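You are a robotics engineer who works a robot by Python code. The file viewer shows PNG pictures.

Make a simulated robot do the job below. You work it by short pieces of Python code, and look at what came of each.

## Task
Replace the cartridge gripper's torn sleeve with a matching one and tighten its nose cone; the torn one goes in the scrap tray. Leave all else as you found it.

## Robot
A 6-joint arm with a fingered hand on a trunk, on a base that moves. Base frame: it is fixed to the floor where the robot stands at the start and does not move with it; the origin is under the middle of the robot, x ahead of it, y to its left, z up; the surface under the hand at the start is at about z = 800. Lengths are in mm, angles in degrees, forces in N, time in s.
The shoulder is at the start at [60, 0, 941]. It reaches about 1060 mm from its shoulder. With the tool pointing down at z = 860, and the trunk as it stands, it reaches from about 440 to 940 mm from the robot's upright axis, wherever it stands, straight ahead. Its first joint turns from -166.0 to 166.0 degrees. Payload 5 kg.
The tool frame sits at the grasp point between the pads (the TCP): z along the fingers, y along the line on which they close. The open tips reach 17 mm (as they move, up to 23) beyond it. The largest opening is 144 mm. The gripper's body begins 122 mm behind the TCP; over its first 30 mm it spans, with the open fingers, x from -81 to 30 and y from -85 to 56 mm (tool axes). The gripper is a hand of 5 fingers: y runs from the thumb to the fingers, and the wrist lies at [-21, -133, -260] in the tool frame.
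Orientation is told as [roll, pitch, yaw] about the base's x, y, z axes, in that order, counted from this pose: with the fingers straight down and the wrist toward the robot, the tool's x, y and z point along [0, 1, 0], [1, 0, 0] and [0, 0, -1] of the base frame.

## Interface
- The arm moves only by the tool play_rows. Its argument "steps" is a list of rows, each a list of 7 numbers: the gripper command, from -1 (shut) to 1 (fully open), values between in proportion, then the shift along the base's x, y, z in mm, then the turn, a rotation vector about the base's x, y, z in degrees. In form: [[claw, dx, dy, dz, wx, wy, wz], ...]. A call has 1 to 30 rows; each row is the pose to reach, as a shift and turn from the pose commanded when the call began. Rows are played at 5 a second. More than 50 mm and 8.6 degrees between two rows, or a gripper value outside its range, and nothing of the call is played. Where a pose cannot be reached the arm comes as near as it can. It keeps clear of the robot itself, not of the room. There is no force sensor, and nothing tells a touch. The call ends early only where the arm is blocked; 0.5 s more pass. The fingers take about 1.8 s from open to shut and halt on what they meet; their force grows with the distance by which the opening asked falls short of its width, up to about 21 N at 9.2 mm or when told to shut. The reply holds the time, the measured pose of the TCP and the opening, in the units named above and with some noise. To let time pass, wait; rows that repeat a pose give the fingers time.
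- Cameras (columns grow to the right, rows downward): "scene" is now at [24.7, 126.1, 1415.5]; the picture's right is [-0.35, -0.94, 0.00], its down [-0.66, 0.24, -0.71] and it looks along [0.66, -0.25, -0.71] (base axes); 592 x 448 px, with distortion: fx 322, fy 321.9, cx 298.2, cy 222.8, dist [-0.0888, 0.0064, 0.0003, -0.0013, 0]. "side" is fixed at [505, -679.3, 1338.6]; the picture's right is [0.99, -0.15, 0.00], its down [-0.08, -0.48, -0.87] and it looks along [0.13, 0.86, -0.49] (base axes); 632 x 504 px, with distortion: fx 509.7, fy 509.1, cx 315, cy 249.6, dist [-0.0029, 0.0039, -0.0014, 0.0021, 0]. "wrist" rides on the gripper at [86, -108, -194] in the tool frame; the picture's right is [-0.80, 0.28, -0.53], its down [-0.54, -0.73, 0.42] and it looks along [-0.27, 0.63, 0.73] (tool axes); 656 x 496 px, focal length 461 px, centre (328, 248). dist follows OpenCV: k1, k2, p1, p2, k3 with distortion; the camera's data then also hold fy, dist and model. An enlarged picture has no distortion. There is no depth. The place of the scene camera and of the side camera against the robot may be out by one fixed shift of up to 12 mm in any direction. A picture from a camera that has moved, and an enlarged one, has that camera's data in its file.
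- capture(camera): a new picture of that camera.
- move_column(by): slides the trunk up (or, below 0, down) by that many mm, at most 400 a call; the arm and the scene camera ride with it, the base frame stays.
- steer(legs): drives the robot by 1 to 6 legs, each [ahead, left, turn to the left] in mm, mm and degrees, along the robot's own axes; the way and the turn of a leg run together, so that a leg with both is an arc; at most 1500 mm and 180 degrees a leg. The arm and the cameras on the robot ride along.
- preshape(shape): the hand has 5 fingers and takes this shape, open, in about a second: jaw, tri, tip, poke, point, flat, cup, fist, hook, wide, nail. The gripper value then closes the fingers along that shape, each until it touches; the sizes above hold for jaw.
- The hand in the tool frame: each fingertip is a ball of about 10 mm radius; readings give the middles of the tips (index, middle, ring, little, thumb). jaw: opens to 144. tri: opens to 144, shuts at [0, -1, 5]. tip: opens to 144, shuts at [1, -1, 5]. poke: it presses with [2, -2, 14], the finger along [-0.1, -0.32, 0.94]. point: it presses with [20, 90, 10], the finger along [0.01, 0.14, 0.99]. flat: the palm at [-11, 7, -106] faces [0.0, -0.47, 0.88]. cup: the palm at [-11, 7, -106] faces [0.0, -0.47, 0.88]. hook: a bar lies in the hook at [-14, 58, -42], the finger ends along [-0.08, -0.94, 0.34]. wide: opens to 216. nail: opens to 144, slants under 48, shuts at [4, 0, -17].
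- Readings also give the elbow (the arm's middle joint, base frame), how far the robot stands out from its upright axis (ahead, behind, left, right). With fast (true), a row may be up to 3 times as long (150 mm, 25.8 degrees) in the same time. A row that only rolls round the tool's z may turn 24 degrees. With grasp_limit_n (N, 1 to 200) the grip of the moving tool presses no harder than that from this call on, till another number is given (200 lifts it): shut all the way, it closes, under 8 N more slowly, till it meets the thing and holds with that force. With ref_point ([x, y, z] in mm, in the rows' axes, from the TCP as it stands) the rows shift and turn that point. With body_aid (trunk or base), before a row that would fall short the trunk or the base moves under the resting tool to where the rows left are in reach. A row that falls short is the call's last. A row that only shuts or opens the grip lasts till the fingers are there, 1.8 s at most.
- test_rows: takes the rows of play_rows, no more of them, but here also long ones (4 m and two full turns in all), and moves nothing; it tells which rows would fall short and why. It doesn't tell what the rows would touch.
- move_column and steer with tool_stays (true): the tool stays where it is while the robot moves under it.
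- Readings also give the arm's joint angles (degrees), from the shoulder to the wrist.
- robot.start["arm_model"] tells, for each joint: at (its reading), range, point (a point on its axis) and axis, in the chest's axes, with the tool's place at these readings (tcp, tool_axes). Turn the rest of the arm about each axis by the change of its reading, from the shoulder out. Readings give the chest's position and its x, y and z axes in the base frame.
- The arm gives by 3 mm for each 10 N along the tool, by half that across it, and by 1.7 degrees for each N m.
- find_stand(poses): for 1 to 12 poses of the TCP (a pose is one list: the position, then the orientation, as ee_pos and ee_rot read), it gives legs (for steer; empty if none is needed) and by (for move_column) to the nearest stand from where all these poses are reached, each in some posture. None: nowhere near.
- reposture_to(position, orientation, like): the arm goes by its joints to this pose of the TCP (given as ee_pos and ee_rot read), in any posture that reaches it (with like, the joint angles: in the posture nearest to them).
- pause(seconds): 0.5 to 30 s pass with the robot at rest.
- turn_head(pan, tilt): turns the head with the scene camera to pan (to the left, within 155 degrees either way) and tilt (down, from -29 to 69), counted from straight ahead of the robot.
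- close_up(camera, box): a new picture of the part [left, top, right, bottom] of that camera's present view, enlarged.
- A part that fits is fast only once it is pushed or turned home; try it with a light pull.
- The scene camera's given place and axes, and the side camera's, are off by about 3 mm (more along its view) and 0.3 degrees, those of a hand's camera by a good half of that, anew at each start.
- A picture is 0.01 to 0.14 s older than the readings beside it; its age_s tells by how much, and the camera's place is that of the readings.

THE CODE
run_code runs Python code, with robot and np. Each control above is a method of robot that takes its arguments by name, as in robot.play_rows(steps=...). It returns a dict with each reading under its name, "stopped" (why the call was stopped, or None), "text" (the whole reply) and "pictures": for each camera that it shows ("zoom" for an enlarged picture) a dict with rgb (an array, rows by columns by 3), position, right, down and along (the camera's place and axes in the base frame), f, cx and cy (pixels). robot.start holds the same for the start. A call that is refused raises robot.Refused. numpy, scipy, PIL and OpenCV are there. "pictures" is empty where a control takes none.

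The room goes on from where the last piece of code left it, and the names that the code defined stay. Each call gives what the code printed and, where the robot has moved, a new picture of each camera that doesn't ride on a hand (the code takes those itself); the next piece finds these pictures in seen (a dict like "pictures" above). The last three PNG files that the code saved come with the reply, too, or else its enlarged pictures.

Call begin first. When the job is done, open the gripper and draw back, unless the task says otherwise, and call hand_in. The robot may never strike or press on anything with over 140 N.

Request:
begin()

```text
The code runs in /workdir/runs/start0.
time: 0.0
ee_pos: [460.8, 276.7, 1139.1]
ee_rot: [0.1, 0.1, 0.0]
opening: 143.5
shape: jaw
fingertips: [[8.6, 80.8, 5.0], [-15.8, 81.8, 6.6], [-39.3, 83.3, 0.2], [-60.8, 80.4, -27.0], [-0.2, -82.6, 3.3]]
joint angles: [-43.4, -11.0, 0.0, 92.0, -50.6, 85.6, 20.6]
elbow: [40.3, -20.9, 1298.5]
trunk travel left (down, up): [-350.0, 240.0]
robot x, y, heading: [0.3, 0.9, -0.1]
stands out: [570.0, 319.0, 382.0, 319.0]
chest position: [-0.4, 1.1, 940.4]
chest axes: [[1.0, 0.0, -0.0003], [0.0, 1.0, -0.0009], [0.0003, 0.0009, 1.0]]
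head pan, tilt: [-20.2, 45.0]
at 0 s; pictures: scene, side
```

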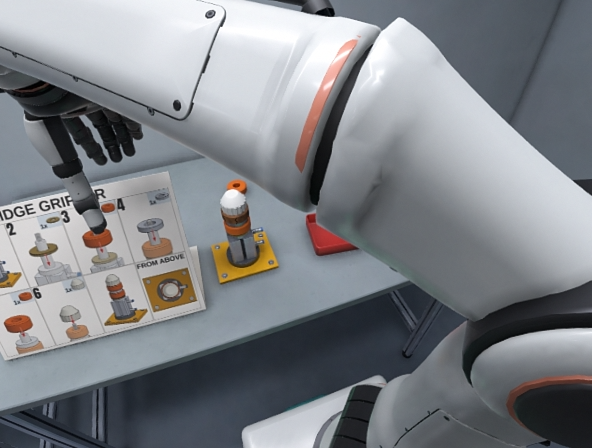

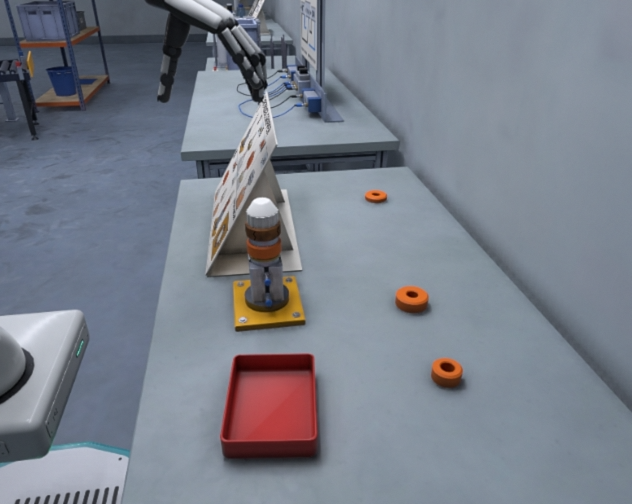

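```python
import numpy as np, cv2
from PIL import Image
print(robot.start.keys())
print(robot.start['arm_model'])
for k,v in robot.start['pictures'].items():
    print(k,{a:b for a,b in v.items() if a!='rgb'})
def save(p,name):
    Image.fromarray(p['rgb']).save(name)
r=robot.close_up(camera='scene',box=[0,165,220,365]); save(r['pictures']['zoom'],'a.png')
print(r['text'])
r=robot.close_up(camera='side',box=[200,185,340,335]); save(r['pictures']['zoom'],'b.png')
r=robot.close_up(camera='scene',box=[195,170,300,290]); save(r['pictures']['zoom'],'c.png')
```

```text
dict_keys(['stopped', 'text', 'time', 'ee_pos', 'ee_rot', 'opening', 'shape', 'fingertips', 'joint angles', 'elbow', 'trunk travel left (down, up)', 'robot x, y, heading', 'stands out', 'chest position', 'chest axes', 'head pan, tilt', 'pictures', 'arm_model'])
{'at': [-43.4, -11.04, 0.0, 92.05, -50.58, 85.64, 20.61], 'range': [[-164.0, 164.0], [-84.0, 118.0], [0.0, 0.0], [2.0, 147.0], [-164.0, 164.0], [-164.0, 164.0], [-172.0, 172.0]], 'point': [[59.8, -0.7, -171.4], [59.7, -0.9, 0.3], [44.9, -15.0, 104.4], [38.3, -21.4, 354.9], [128.0, 63.5, 414.2], [328.2, 252.8, 458.1], [370.3, 252.9, 402.2]], 'axis': [[0.0003, 0.0009, -1.0], [-0.6871, 0.7265, 0.0005], [0.0, 0.0, 0.0], [-0.6871, 0.7265, 0.0005], [0.7175, 0.6785, 0.1572], [0.0572, 0.8114, -0.5817], [0.6017, 0.0014, -0.7987]], 'slides': [False, False, False, False, False, False, False], 'tcp': [461.5, 274.5, 197.9], 'tool_axes': [[-0.0004, 1.0, 0.0015], [1.0, 0.0004, -0.0001], [-0.0001, 0.0015, -1.0]]}
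scene {'position': array([  24.7,  126.1, 1415.5]), 'right': array([-0.3456, -0.9384,  0.001 ]), 'down': array([-0.6636,  0.2436, -0.7073]), 'along': array([ 0.6635, -0.2451, -0.7069]), 'f': 322.0, 'cx': 298.2, 'cy': 222.8, 'fy': 321.9, 'dist': array([-0.0888,  0.0064,  0.0003, -0.0013,  0.    ]), 'model': 'radial', 'age_s': 0.03}
wrist {'position': array([ 353.4,  363.7, 1330.7]), 'right': array([ 0.2846, -0.7964,  0.5336]), 'down': array([-0.7268, -0.5422, -0.4215]), 'along': array([ 0.6252, -0.2679, -0.7331]), 'f': 460.7, 'cx': 328.0, 'cy': 248.0, 'age_s': 0.028}
side {'position': array([ 505. , -679.3, 1338.6]), 'right': array([ 0.9881, -0.1537,  0.    ]), 'down': array([-0.0753, -0.4842, -0.8717]), 'along': array([ 0.134 ,  0.8613, -0.4901]), 'f': 509.7, 'cx': 315.0, 'cy': 249.6, 'fy': 509.1, 'dist': array([-0.0029,  0.0039, -0.0014,  0.0021,  0.    ]), 'model': 'radial', 'age_s': 0.025}
2.03 times; it has an f, cx and cy of its own
at 0 s; pictures: a.png, b.png, c.png
```

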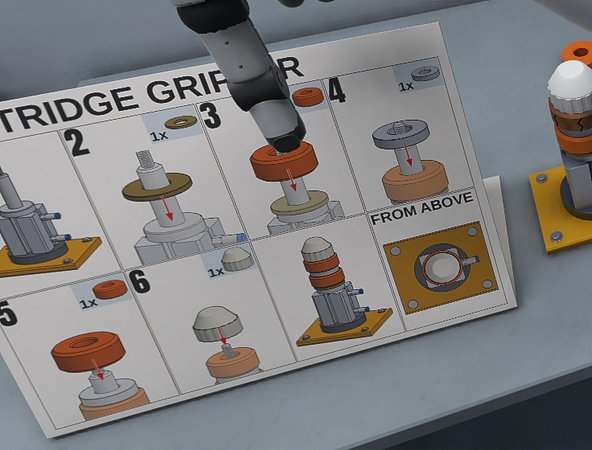

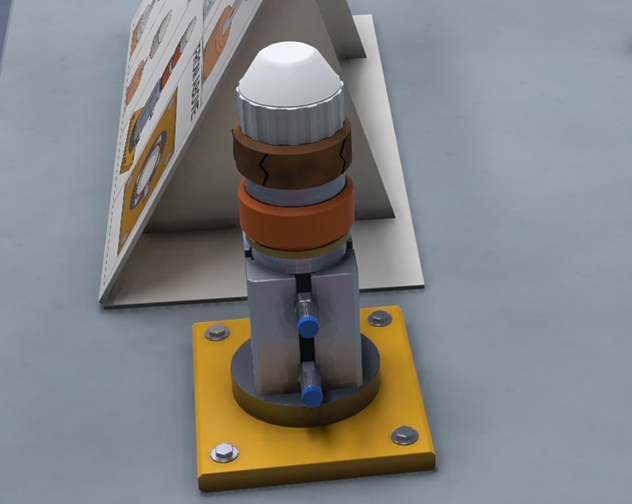

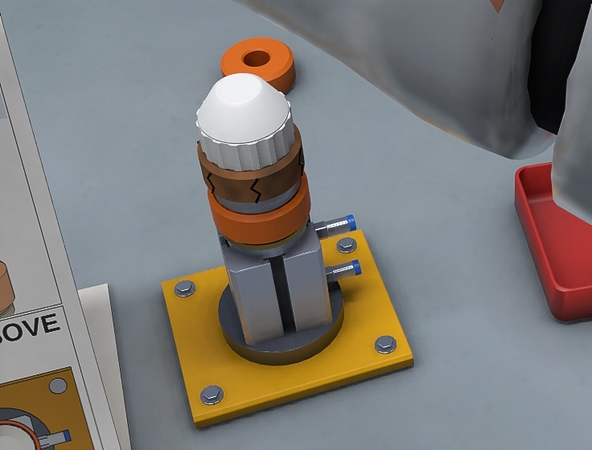

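```python
def ray(p,u,v):
    f=p['f']; fy=p.get('fy',f)
    if 'dist' in p and p['dist'] is not None:
        K=np.array([[f,0,p['cx']],[0,fy,p['cy']],[0,0,1.]])
        x,y=cv2.undistortPoints(np.array([[[u,v]]],float),K,np.array(p['dist'],float))[0,0]
    else:
        x=(u-p['cx'])/f; y=(v-p['cy'])/fy
    d=x*np.array(p['right'])+y*np.array(p['down'])+np.array(p['along'])
    return np.array(p['position'],float),d/np.linalg.norm(d)
def onz(p,u,v,z):
    o,d=ray(p,u,v); return o+d*(z-o[2])/d[2]
def proj(p,X):
    X=np.atleast_2d(np.array(X,float))-np.array(p['position'])
    R=np.array([p['right'],p['down'],p['along']])
    c=X@R.T; x=c[:,0]/c[:,2]; y=c[:,1]/c[:,2]
    if 'dist' in p and p['dist'] is not None:
        k1,k2,p1,p2,k3=p['dist']; r2=x*x+y*y; s=1+k1*r2+k2*r2**2+k3*r2**3
        x,y=x*s+2*p1*x*y+p2*(r2+2*x*x), y*s+p1*(r2+2*y*y)+2*p2*x*y
    return np.c_[p['cx']+p['f']*x,p['cy']+p.get('fy',p['f'])*y]
def tri(obs):
    A=np.zeros((3,3));b=np.zeros(3)
    for p,u,v in obs:
        o,d=ray(p,u,v);M=np.eye(3)-np.outer(d,d);A+=M;b+=M@o
    X=np.linalg.solve(A,b)
    return X,[np.linalg.norm(np.cross(X-ray(p,u,v)[0],ray(p,u,v)[1])) for p,u,v in obs]
def zoom(cam,box,name=None):
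    p=robot.close_up(camera=cam,box=[float(x) for x in box])['pictures']['zoom']
    if name: save(p,name)
    return p
S0=robot.start['pictures']
zs1=zoom('side',[200,185,340,335]); zc1=zoom('scene',[195,170,300,290])
print(tri([(zs1,292,50),(zc1,238,90)]))
for a,b in [((217,331),(184,287)),((380,316),None),((224,451),(385,343)),((404,434),(346,244))]:
    if b: print(tri([(zs1,*a),(zc1,*b)]))
print(tri([(zs1,217,331),(zc1,211,394)]),tri([(zs1,380,316),(zc1,184,287)]))
za=zoom('side',[345,170,405,220],'a.png')
zb=zoom('side',[380,273,445,323],'b.png')
zc=zoom('side',[415,347,480,397],'c.png')
for u,v in [(376,196),(412,297),(447,370)]: print(onz(S0['side'],u,v,808))
```

```text
(array([ 536.66111694,   80.34491196, 1003.91317415]), [np.float64(2.0685575642373824), np.float64(2.068557564237167)])
(array([510.33217779, 121.30799492, 849.4097408 ]), [np.float64(29.760309522044743), np.float64(29.76030952204461)])
(array([489.94315078,  23.08963343, 813.96067865]), [np.float64(0.6752104807796314), np.float64(0.6752104807798014)])
(array([581.2399248 ,  23.35924795, 813.95418193]), [np.float64(0.5946538238502124), np.float64(0.5946538238503565)])
(array([489.33976263, 134.48543154, 813.79041754]), [np.float64(0.9268777703712073), np.float64(0.9268777703711764)]) (array([580.92808249, 134.68795177, 814.39875775]), [np.float64(1.080102681596932), np.float64(1.0801026815969)])
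[851.30329664 511.09118426 808.        ]
[797.4384054   51.64177981 808.        ]
[ 788.28126262 -140.63658298  808.        ]
at 0 s; pictures: a.png, b.png, c.png
```

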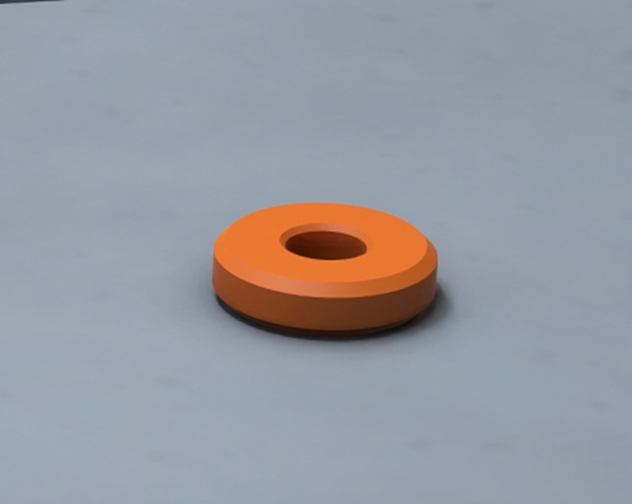

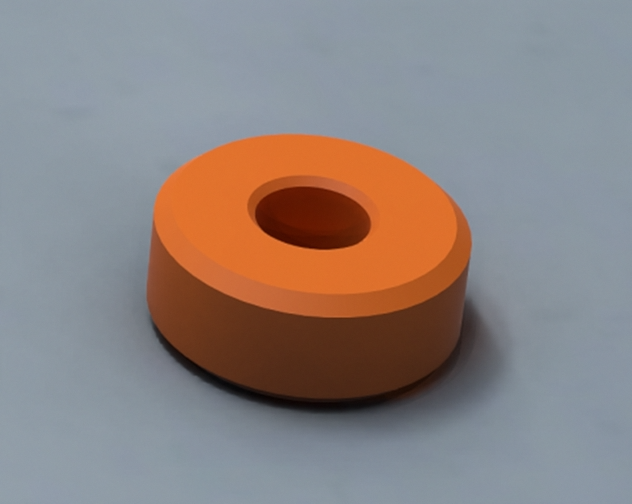

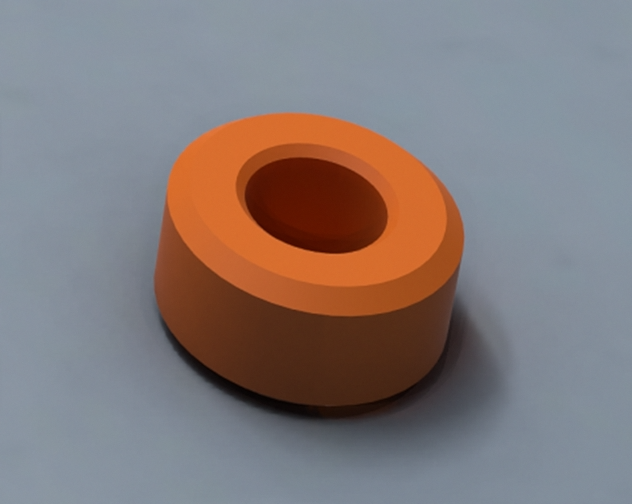

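```python
zs2=zoom('side',[215,190,315,270],'a.png')
zc2=zoom('scene',[200,180,272,240],'b.png')
zc3=zoom('scene',[0,260,130,365],'c.png')
for p in (zs2,zc2,za,zb,zc): print({a:b for a,b in p.items() if a!='rgb'})
```

```text
{'position': array([ 505. , -679.3, 1338.6]), 'right': array([ 0.9881, -0.1537,  0.    ]), 'down': array([-0.0753, -0.4842, -0.8717]), 'along': array([ 0.134 ,  0.8613, -0.4901]), 'f': 3207.6, 'cx': 630.9, 'cy': 375.4, 'age_s': 0.025}
{'position': array([  24.7,  126.1, 1415.5]), 'right': array([-0.3456, -0.9384,  0.001 ]), 'down': array([-0.6636,  0.2436, -0.7073]), 'along': array([ 0.6635, -0.2451, -0.7069]), 'f': 2395.7, 'cx': 761.8, 'cy': 321.7, 'age_s': 0.03}
{'position': array([ 505. , -679.3, 1338.6]), 'right': array([ 0.9881, -0.1537,  0.    ]), 'down': array([-0.0753, -0.4842, -0.8717]), 'along': array([ 0.134 ,  0.8613, -0.4901]), 'f': 5135.2, 'cx': -287.8, 'cy': 802.3, 'age_s': 0.025}
{'position': array([ 505. , -679.3, 1338.6]), 'right': array([ 0.9881, -0.1537,  0.    ]), 'down': array([-0.0753, -0.4842, -0.8717]), 'along': array([ 0.134 ,  0.8613, -0.4901]), 'f': 4963.9, 'cx': -632.9, 'cy': -219.9, 'age_s': 0.025}
{'position': array([ 505. , -679.3, 1338.6]), 'right': array([ 0.9881, -0.1537,  0.    ]), 'down': array([-0.0753, -0.4842, -0.8717]), 'along': array([ 0.134 ,  0.8613, -0.4901]), 'f': 4963.9, 'cx': -972.7, 'cy': -942.4, 'age_s': 0.025}
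at 0 s; pictures: a.png, b.png, c.png
```

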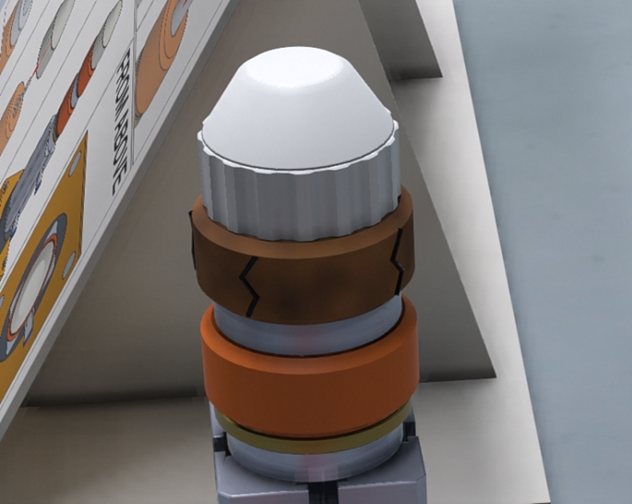

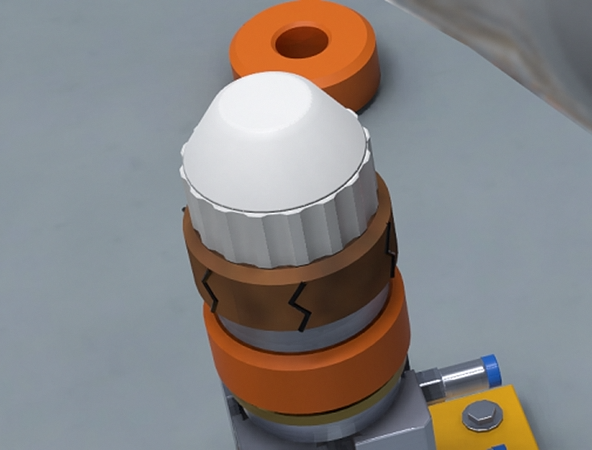

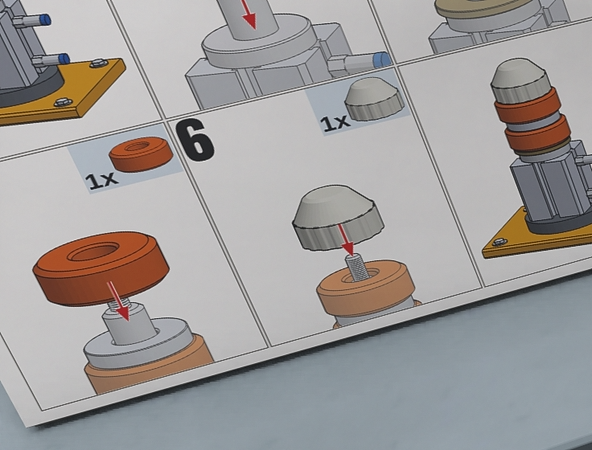

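```python
from scipy.optimize import least_squares
print(tri([(zs2,297,66),(zc2,264,102)]))
print('spare b hole', tri([(zb,313,212),(zc2,302,42)]))
def circ(c,r,n=90):
    t=np.linspace(0,2*np.pi,n+1); return np.c_[c[0]+r*np.cos(t),c[1]+r*np.sin(t),np.full(n+1,c[2])]
def overlay(p,curves,name,scale=2):
    im=cv2.resize(np.ascontiguousarray(p['rgb']),None,fx=scale,fy=scale,interpolation=cv2.INTER_CUBIC)
    cols=[(0,255,0),(0,255,255),(255,0,255),(255,255,0),(0,100,255)]
    for i,c in enumerate(curves):
        uv=(proj(p,c)+0.5)*scale-0.5
        for q in uv: cv2.circle(im,(int(round(q[0])),int(round(q[1]))),1,cols[i%5],-1)
    Image.fromarray(im).save(name)
def zat(p,u,v,c,r):
    # height at which ray hits vertical cylinder (near side)
    o,d=ray(p,u,v); oc=o[:2]-np.array(c[:2]); a=d[:2]@d[:2]; b=2*oc@d[:2]; cc=oc@oc-r*r
    t=(-b-np.sqrt(b*b-4*a*cc))/(2*a); return (o+t*d)[2]
AX=np.array([535.5,79.0])
for nm,u,v,r in [('knurl top',300,171,26),('knurl bot',302,241,26),('torn chamfer low',303,259,29),('torn bot',306,324,29),('spacer bot',308,355,25),('low top',308,374,29),('low bot',312,437,29),('washer bot',314,455,27)]:
    print(nm,zat(zs2,u,v,AX,r))
cs=[circ([*AX,1004],12),circ([*AX,984],25),circ([*AX,984],26.3),circ([*AX,963],26.3),circ([*AX,960],29),circ([*AX,941],29)]
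overlay(zs2,cs,'a.png'); overlay(zc2,cs,'b.png')
```

```text
(array([ 535.99324421,   79.90013593, 1004.19856002]), [np.float64(0.9314362568763183), np.float64(0.9314362568765251)])
spare b hole (array([791.12430712,  37.76410226, 823.85475015]), [np.float64(1.0277655905128416), np.float64(1.0277655905128724)])
knurl top 988.1334586577769
knurl bot 968.4349959651787
torn chamfer low 964.8225880469331
torn bot 946.0479795760207
spacer bot 934.7344902967886
low top 931.3194461169426
low bot 912.3692504374203
washer bot 905.6801120039945
at 0 s; pictures: a.png, b.png
```

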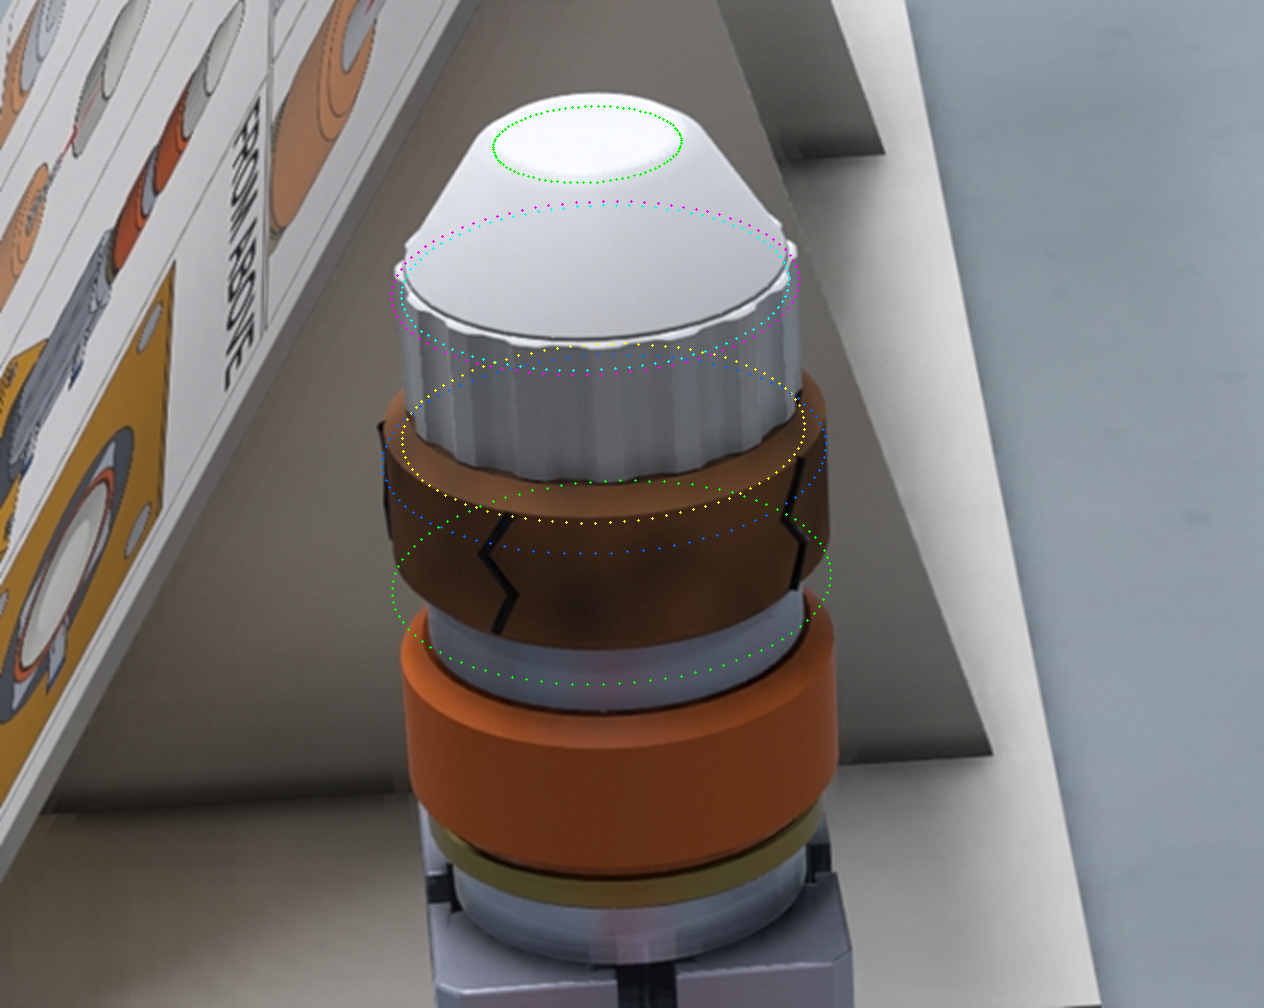

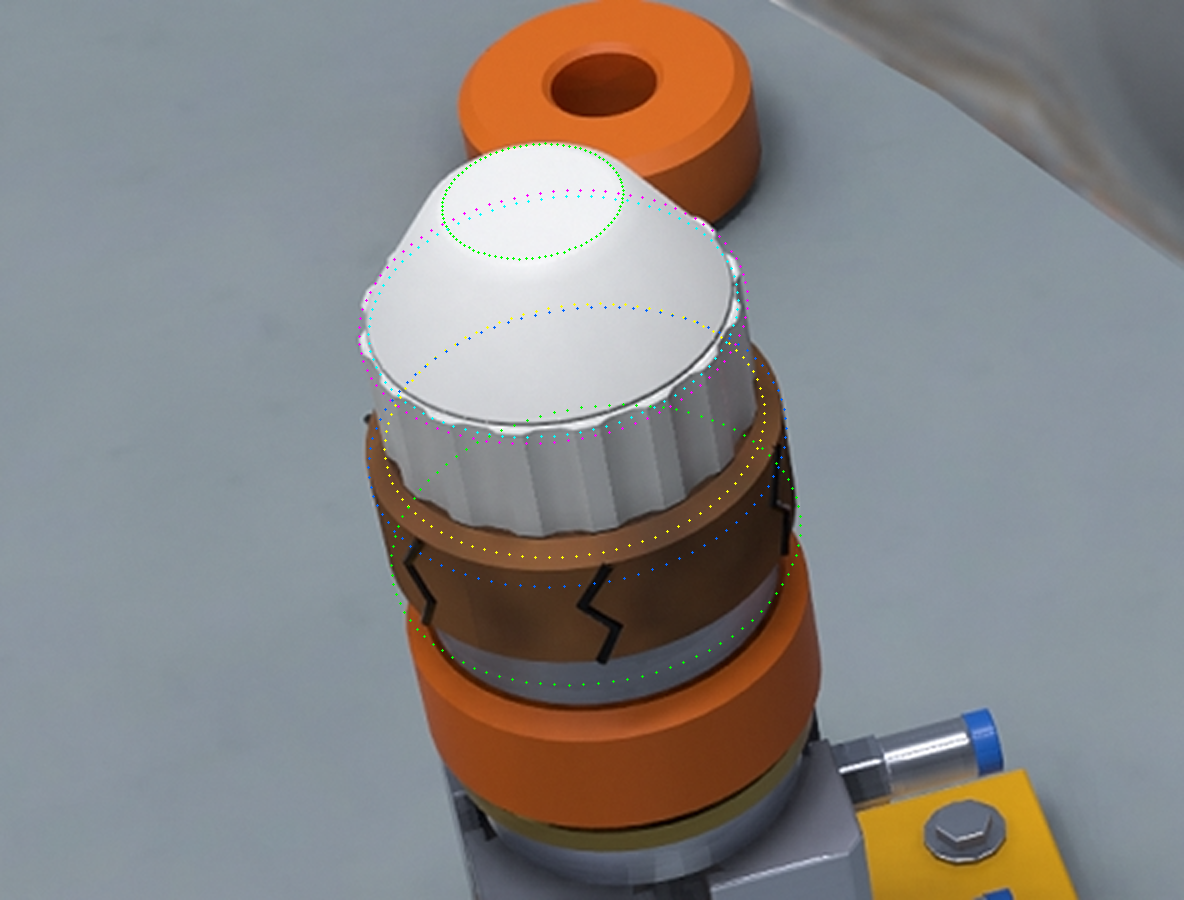

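```python
from scipy.spatial.transform import Rotation as Rot
R0=np.array([[0,1,0],[1,0,0],[0,0,-1.]]).T
def Rof(rpy): return Rot.from_euler('xyz',rpy,degrees=True).as_matrix()@R0
def rpyof(R): return Rot.from_matrix(R@R0.T).as_euler('xyz',degrees=True)
r=robot.capture(camera='wrist'); print(r['text']); print(r.keys()); save(r['pictures']['wrist'],'a.png')
P=np.array(robot.start['ee_pos'])
d=np.array([536,80,1100])-P; d2=np.array([536,80,975])-P
for sgn in (1,-1):
    rows=[[1,*d,0,0,0],[1,*d2,0,0,0]]+[[1,*d2,0,0,sgn*a] for a in range(15,181,15)]
    t=robot.test_rows(steps=[[float(x) for x in r] for r in rows]); print(t['text'])
```

```text
taken
dict_keys(['stopped', 'text', 'taken', 'pictures'])
would fall short: row 11, 12, 13, 14 (row 11: joint 6 at its end (1 is at the shoulder); short by 2.0 mm and 10.0 degrees; the last pose is in reach with the trunk moved by 50.0 mm; with body_aid the robot looks for a place from which the rows are in reach)
fingertips at the last pose, as now bent (base frame): [[456.0, 70.0, 969.0], [455.0, 95.0, 968.0], [454.0, 118.0, 974.0], [457.0, 140.0, 1000.0], [620.0, 79.0, 971.0]]
would fall short: row 12, 13, 14 (row 12: joint 5 at its end (1 is at the shoulder); short by 1.0 mm and 4.0 degrees; the last pose is in reach with the trunk moved by 50.0 mm; with body_aid the robot looks for a place from which the rows are in reach)
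fingertips at the last pose, as now bent (base frame): [[456.0, 70.0, 969.0], [455.0, 95.0, 968.0], [454.0, 118.0, 974.0], [457.0, 140.0, 1000.0], [620.0, 79.0, 971.0]]
at 0 s; pictures: scene, side, a.png
```

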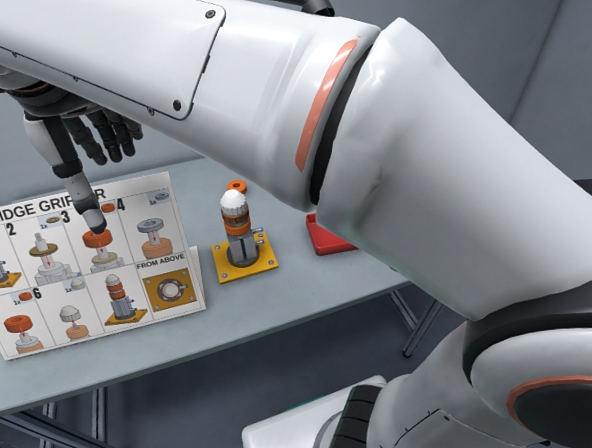

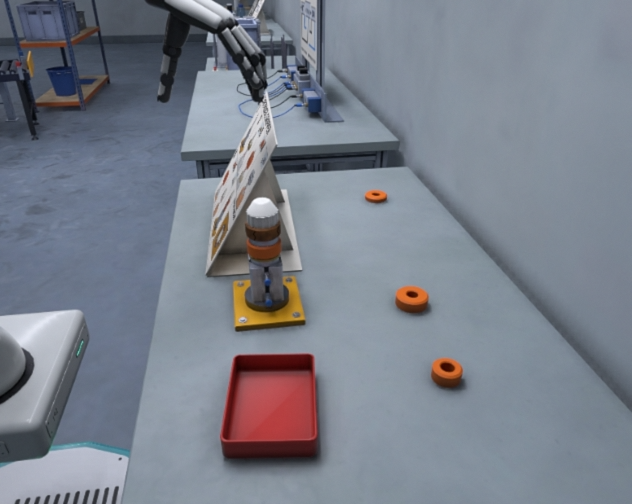

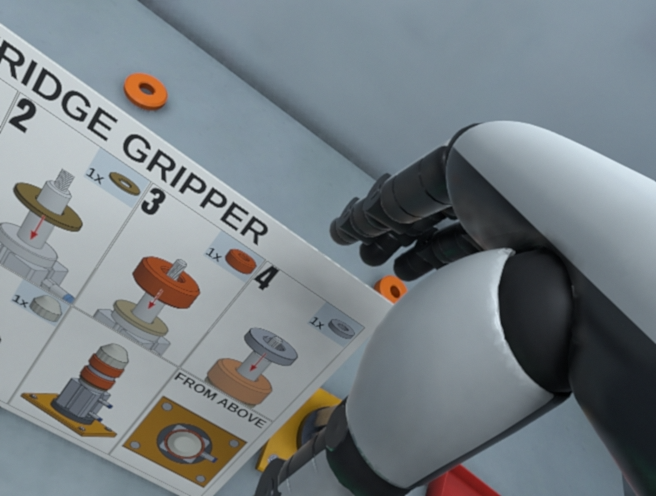

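```python
CMD={'p':np.array([460.8,276.2,1139.1]),'R':Rof([0,0,0]),'g':1.0}
LAST={}
def show(r,full=False):
    print('t',r['time'],'pos',r['ee_pos'],'rot',r['ee_rot'],'open',r['opening'],'| cmd',CMD['p'].round(1),rpyof(CMD['R']).round(1),'stopped',r['stopped'])
    if full: print(r['text'])
def play(poses,quiet=False,**kw):
    # poses: list of (g,p,R) absolute
    r=None
    for i in range(0,len(poses),30):
        ch=poses[i:i+30]; rows=[]
        for g,p,R in ch:
            w=Rot.from_matrix(R@CMD['R'].T).as_rotvec(degrees=True)
            rows.append([float(g),*map(float,p-CMD['p']),*map(float,w)])
        r=robot.play_rows(steps=rows,**kw); LAST['r']=r
        CMD['g'],CMD['p'],CMD['R']=ch[-1][0],np.array(ch[-1][1],float),ch[-1][2]
        if r['stopped'] or 'short' in r['text']:
            print('!!!',r['text']); raise RuntimeError('stopped')
    if not quiet: show(r)
    return r
def path(p=None,rpy=None,g=None,step=25,dstep=6,start=None,R=None):
    g0,p0,Ra=start if start else (CMD['g'],CMD['p'],CMD['R'])
    p=p0 if p is None else np.array(p,float); Rb=(Ra if rpy is None else Rof(rpy)) if R is None else R; g=g0 if g is None else g
    w=Rot.from_matrix(Rb@Ra.T).as_rotvec()
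    n=int(max(1,np.ceil(np.linalg.norm(p-p0)/step-1e-6),np.ceil(np.degrees(np.linalg.norm(w))/dstep-1e-6)))
    return [(g,p0+(p-p0)*k/n,Rot.from_rotvec(w*k/n).as_matrix()@Ra) for k in range(1,n+1)]
def go(p=None,rpy=None,g=None,step=25,dstep=6,R=None,hold=0,**kw):
    ps=path(p,rpy,g,step,dstep,R=R); return play(ps+[ps[-1]]*hold,**kw)
def grip(g,n=1,**kw): return play([(g,CMD['p'],CMD['R'])]*n,**kw)
def wrist(name=None):
    p=robot.capture(camera='wrist')['pictures']['wrist']
    if name: save(p,name)
    return p
r=go([536,80,1139]); 
r=robot.preshape(shape='tri'); print(r['text'])
w1=wrist('a.png')
```

```text
t 3.0 pos [534.9, 81.4, 1138.2] rot [0.1, 0.2, 0.0] open 143.5 | cmd [ 536.   80. 1139.] [0. 0. 0.] stopped None
time: 3.9
ee_pos: [534.6, 81.3, 1138.6]
ee_rot: [0.0, 0.1, 0.0]
opening: 142.1
shape: tri
fingertips: [[11.1, 81.4, 4.3], [-12.0, 82.4, 6.2], [-35.2, -10.9, -70.7], [-51.6, -12.2, -82.3], [-0.2, -82.6, 3.3]]
joint angles: [-9.8, -14.6, 0.0, 95.1, -27.5, 74.4, -9.9]
elbow: [7.8, -8.1, 1290.9]
trunk travel left (down, up): [-350.0, 240.0]
robot x, y, heading: [0.3, 0.9, -0.1]
stands out: [643.0, 319.0, 319.0, 319.0]
chest position: [-0.3, 0.7, 940.4]
chest axes: [[1.0, 0.0, -0.0004], [0.0, 1.0, -0.0005], [0.0004, 0.0005, 1.0]]
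head pan, tilt: [-20.2, 45.0]
at 4 s; pictures: scene, side, a.png
```

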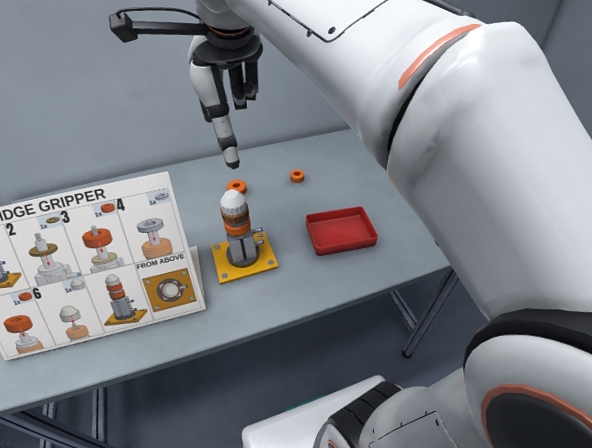

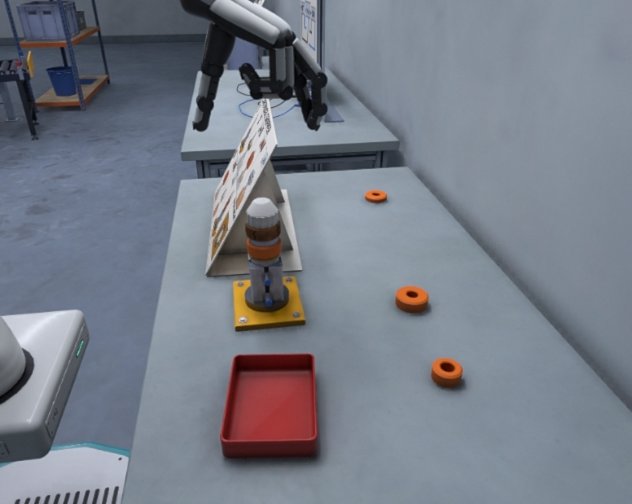

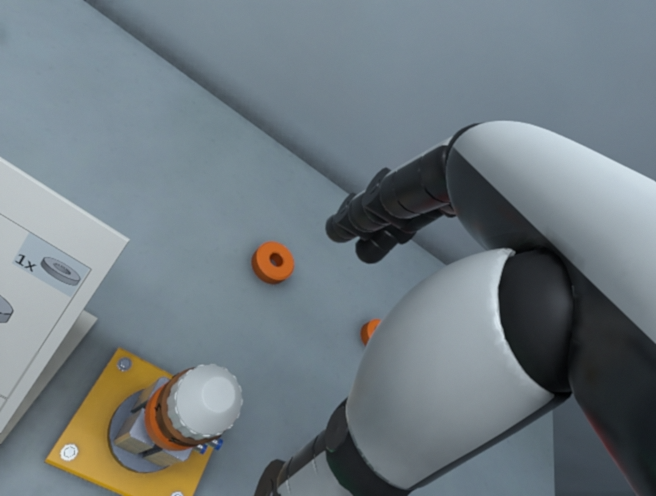

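```python
def zoomat(cam,X,half,name=None,pic=None):
    p=pic or robot.capture(camera=cam)['pictures'][cam]
    u,v=proj(p,X)[0]; H,W=p['rgb'].shape[:2]; hx=half; hy=half*H/W
    u=min(max(u,hx),W-hx); v=min(max(v,hy),H-hy)
    return zoom(cam,[u-hx,v-hy,u+hx,v+hy],name)
C=np.array([536,80,988.])
W=[]
for i,(yaw,z) in enumerate([(0,1090),(-70,1090),(70,1090)]):
    go([536,80,z],[0,0,yaw],hold=3)
    W.append(zoomat('wrist',C,80,'abc'[i]+'.png'))
    print({a:b for a,b in W[-1].items() if a!='rgb'})
```

```text
t 5.0 pos [534.9, 80.9, 1088.8] rot [0.0, 0.2, 0.0] open 142.1 | cmd [ 536.   80. 1090.] [0. 0. 0.] stopped None
{'position': array([ 426.6,  166.4, 1284.1]), 'right': array([ 0.284 , -0.7959,  0.5348]), 'down': array([-0.7263, -0.5426, -0.4219]), 'along': array([ 0.6259, -0.2686, -0.7321]), 'f': 1888.6, 'cx': 686.3, 'cy': -317.3, 'age_s': 0.036}
t 8.1 pos [538.5, 79.9, 1089.2] rot [-0.1, 0.1, -70.0] open 142.1 | cmd [ 536.   80. 1090.] [  0.   0. -70.] stopped None
{'position': array([ 581.8,  212.6, 1284.3]), 'right': array([-0.651 , -0.5383,  0.5352]), 'down': array([-0.758 ,  0.4981, -0.421 ]), 'along': array([-0.04  , -0.6797, -0.7324]), 'f': 1888.6, 'cx': 678.9, 'cy': -323.0, 'age_s': 0.024}
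t 13.6 pos [538.9, 79.9, 1089.1] rot [-0.2, -0.1, 70.1] open 142.1 | cmd [ 536.   80. 1090.] [ 0.  0. 70.] stopped None
{'position': array([ 421.3,    7.8, 1282.4]), 'right': array([ 0.8432, -0.0037,  0.5377]), 'down': array([ 0.2661, -0.866 , -0.4232]), 'along': array([ 0.4673,  0.4999, -0.7292]), 'f': 1889.0, 'cx': 711.8, 'cy': -326.6, 'age_s': 0.048}
at 14 s; pictures: scene, side, a.png, b.png, c.png
```

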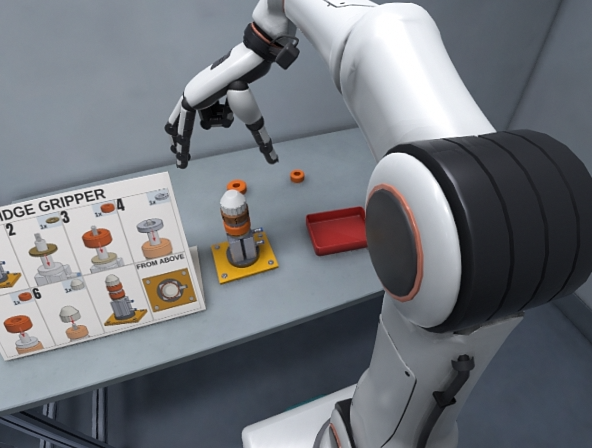

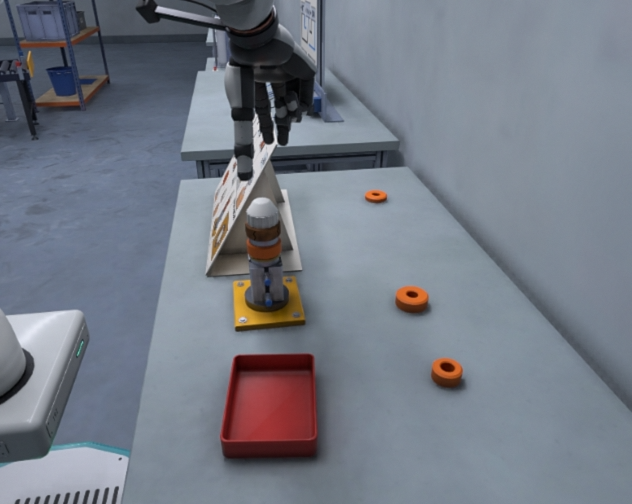

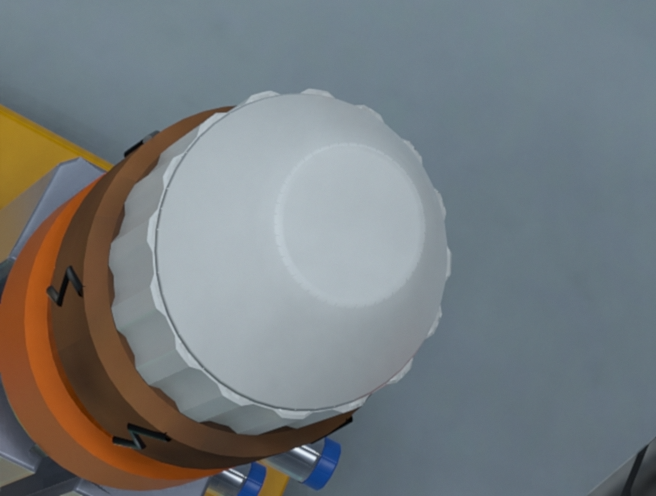

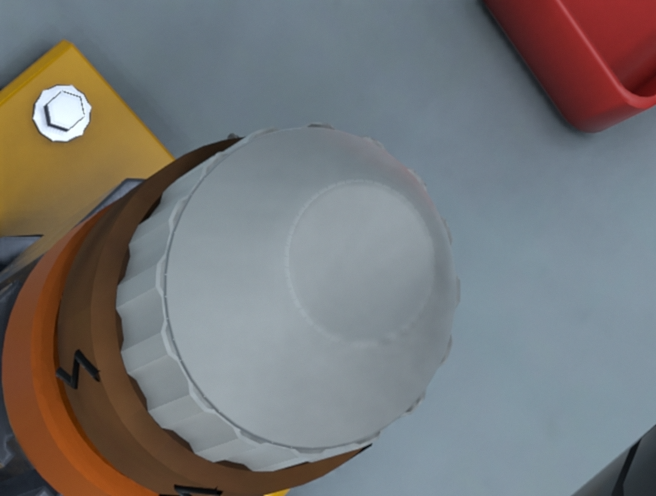

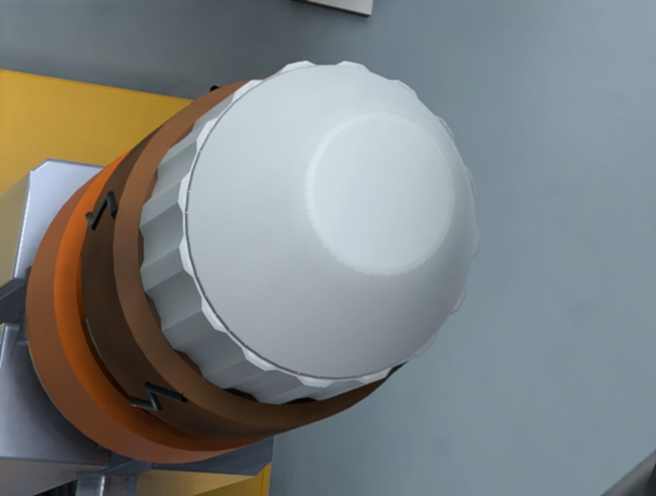

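```python
print(tri([(W[0],351,224),(W[1],361,263),(W[2],381,193)]))
for p,uv in zip(W,[(351,224),(361,263),(381,193)]): print(onz(p,*uv,1004))
def fitcirc(obs,x0,fix=None):
    # obs: list of (pic, pts); params cx,cy,z,r
    idx=[i for i in range(4) if not (fix and i in fix)]
    def full(x):
        y=np.array(x0,float); y[idx]=x; return y
    def res(x):
        y=full(x); o=[]
        for p,pts in obs:
            for u,v in pts:
                q=onz(p,u,v,y[2]); o.append(np.hypot(q[0]-y[0],q[1]-y[1])-y[3])
        return o
    s=least_squares(res,np.array(x0,float)[idx]); return full(s.x).round(2),np.round(np.std(s.fun),2)
o0=[(156,250),(164,195),(190,145),(165,305),(195,360),(240,395),(300,410),(350,402),(290,94),(440,230)]
o1=[(165,280),(175,225),(205,172),(172,335),(200,390),(250,432),(310,448),(355,443),(310,127)]
o2=[(187,215),(195,165),(225,108),(196,275),(225,328),(275,366),(330,378),(375,372),(325,65)]
print(fitcirc([(W[0],o0),(W[1],o1),(W[2],o2)],[536,80,988,25]))
for p,o in zip(W,[o0,o1,o2]): print(fitcirc([(p,o)],[536,80,988,25],fix=[2]))
for k in range(3):
    r=robot.pause(seconds=0.5); print(r['ee_pos'],r['ee_rot'],r['chest position'],r['joint angles'])
```

```text
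(array([ 534.43758812,   84.83924141, 1007.62911282]), [np.float64(1.16443306148793), np.float64(1.6835281511617692), np.float64(1.6609187039634132)])
[ 535.13057921   82.8360708  1004.        ]
[ 533.09487824   84.80758756 1004.        ]
[ 537.67445942   85.51653471 1004.        ]
(array([534.54,  85.01, 989.77,  24.74]), np.float64(0.97))
(array([534.37,  83.64, 988.  ,  24.83]), np.float64(0.21))
(array([533.55,  85.07, 988.  ,  25.21]), np.float64(0.14))
(array([537.  ,  85.24, 988.  ,  25.04]), np.float64(0.17))
[538.6, 79.8, 1089.4] [0.0, 0.0, 70.1] [0.0, 0.6, 940.4] [6.7, 1.2, 0.0, 86.4, 4.9, 101.1, -109.4]
[538.4, 79.7, 1089.5] [-0.1, 0.0, 70.1] [0.0, 0.6, 940.4] [6.7, 1.2, 0.0, 86.4, 4.9, 101.1, -109.4]
[538.5, 79.7, 1089.4] [-0.1, 0.0, 70.1] [0.0, 0.6, 940.4] [6.7, 1.2, 0.0, 86.4, 4.9, 101.1, -109.4]
at 15 s; pictures: scene, side
```

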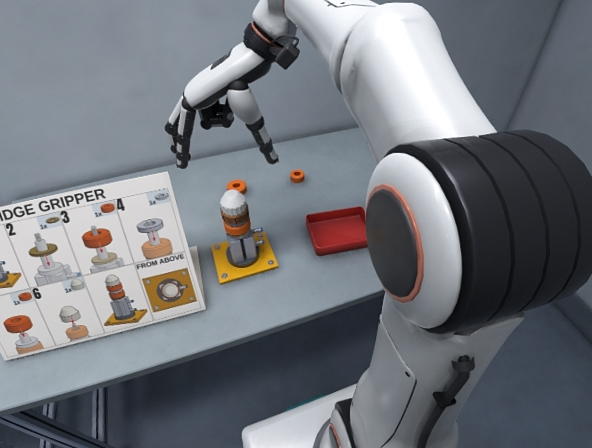

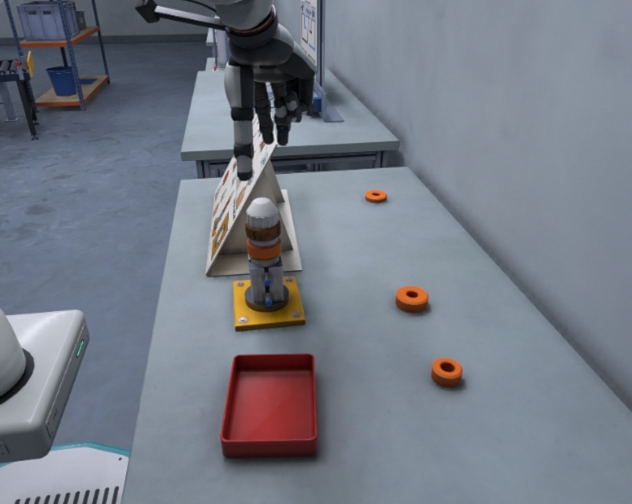

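```python
r=go([536,85,1060],[0,0,0],hold=3)
def tips(r):
    R=Rof(r['ee_rot']); return np.array(r['ee_pos'])+np.array(r['fingertips'])@R.T
r=grip(0.0,2); print(r['fingertips'])
T=tips(r); print(T)
def sph(p,X,rad):
    o=np.array(p['position']); d=(X-o)/np.linalg.norm(X-o); a=np.cross(d,[0,0,1]); a/=np.linalg.norm(a); b=np.cross(d,a)
    t=np.linspace(0,2*np.pi,40); return X+rad*(np.outer(np.cos(t),a)+np.outer(np.sin(t),b))
z1=zoomat('side',[536,85,1050],53); overlay(z1,[sph(z1,T[i],10) for i in (0,1,4)],'a.png')
z2=zoomat('scene',[536,85,1050],49); overlay(z2,[sph(z2,T[i],10) for i in (0,1,4)],'b.png')
z3=zoomat('wrist',[536,85,1060],164); overlay(z3,[sph(z3,T[i],10) for i in (0,1,4)],'c.png')
```

```text
t 18.2 pos [537.0, 84.2, 1058.4] rot [-0.1, 0.0, 0.0] open 142.1 | cmd [ 536.   85. 1060.] [ 0.  0. -0.] stopped None
t 20.2 pos [537.0, 84.2, 1058.5] rot [-0.2, 0.0, 0.0] open 71.8 | cmd [ 536.   85. 1060.] [ 0.  0. -0.] stopped None
[[11.6, 45.8, 6.6], [-12.0, 46.1, 6.2], [-36.7, -9.9, -78.1], [-51.9, -11.0, -87.1], [-0.3, -47.4, 3.8]]
[[ 582.8          95.77689103 1051.85954865]
 [ 583.1          72.17843107 1052.34192559]
 [ 527.1          47.77284346 1136.7276311 ]
 [ 526.           32.60435193 1145.78063417]
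 [ 489.6          83.88673735 1054.70107035]]
at 20 s; pictures: scene, side, a.png, b.png, c.png
```

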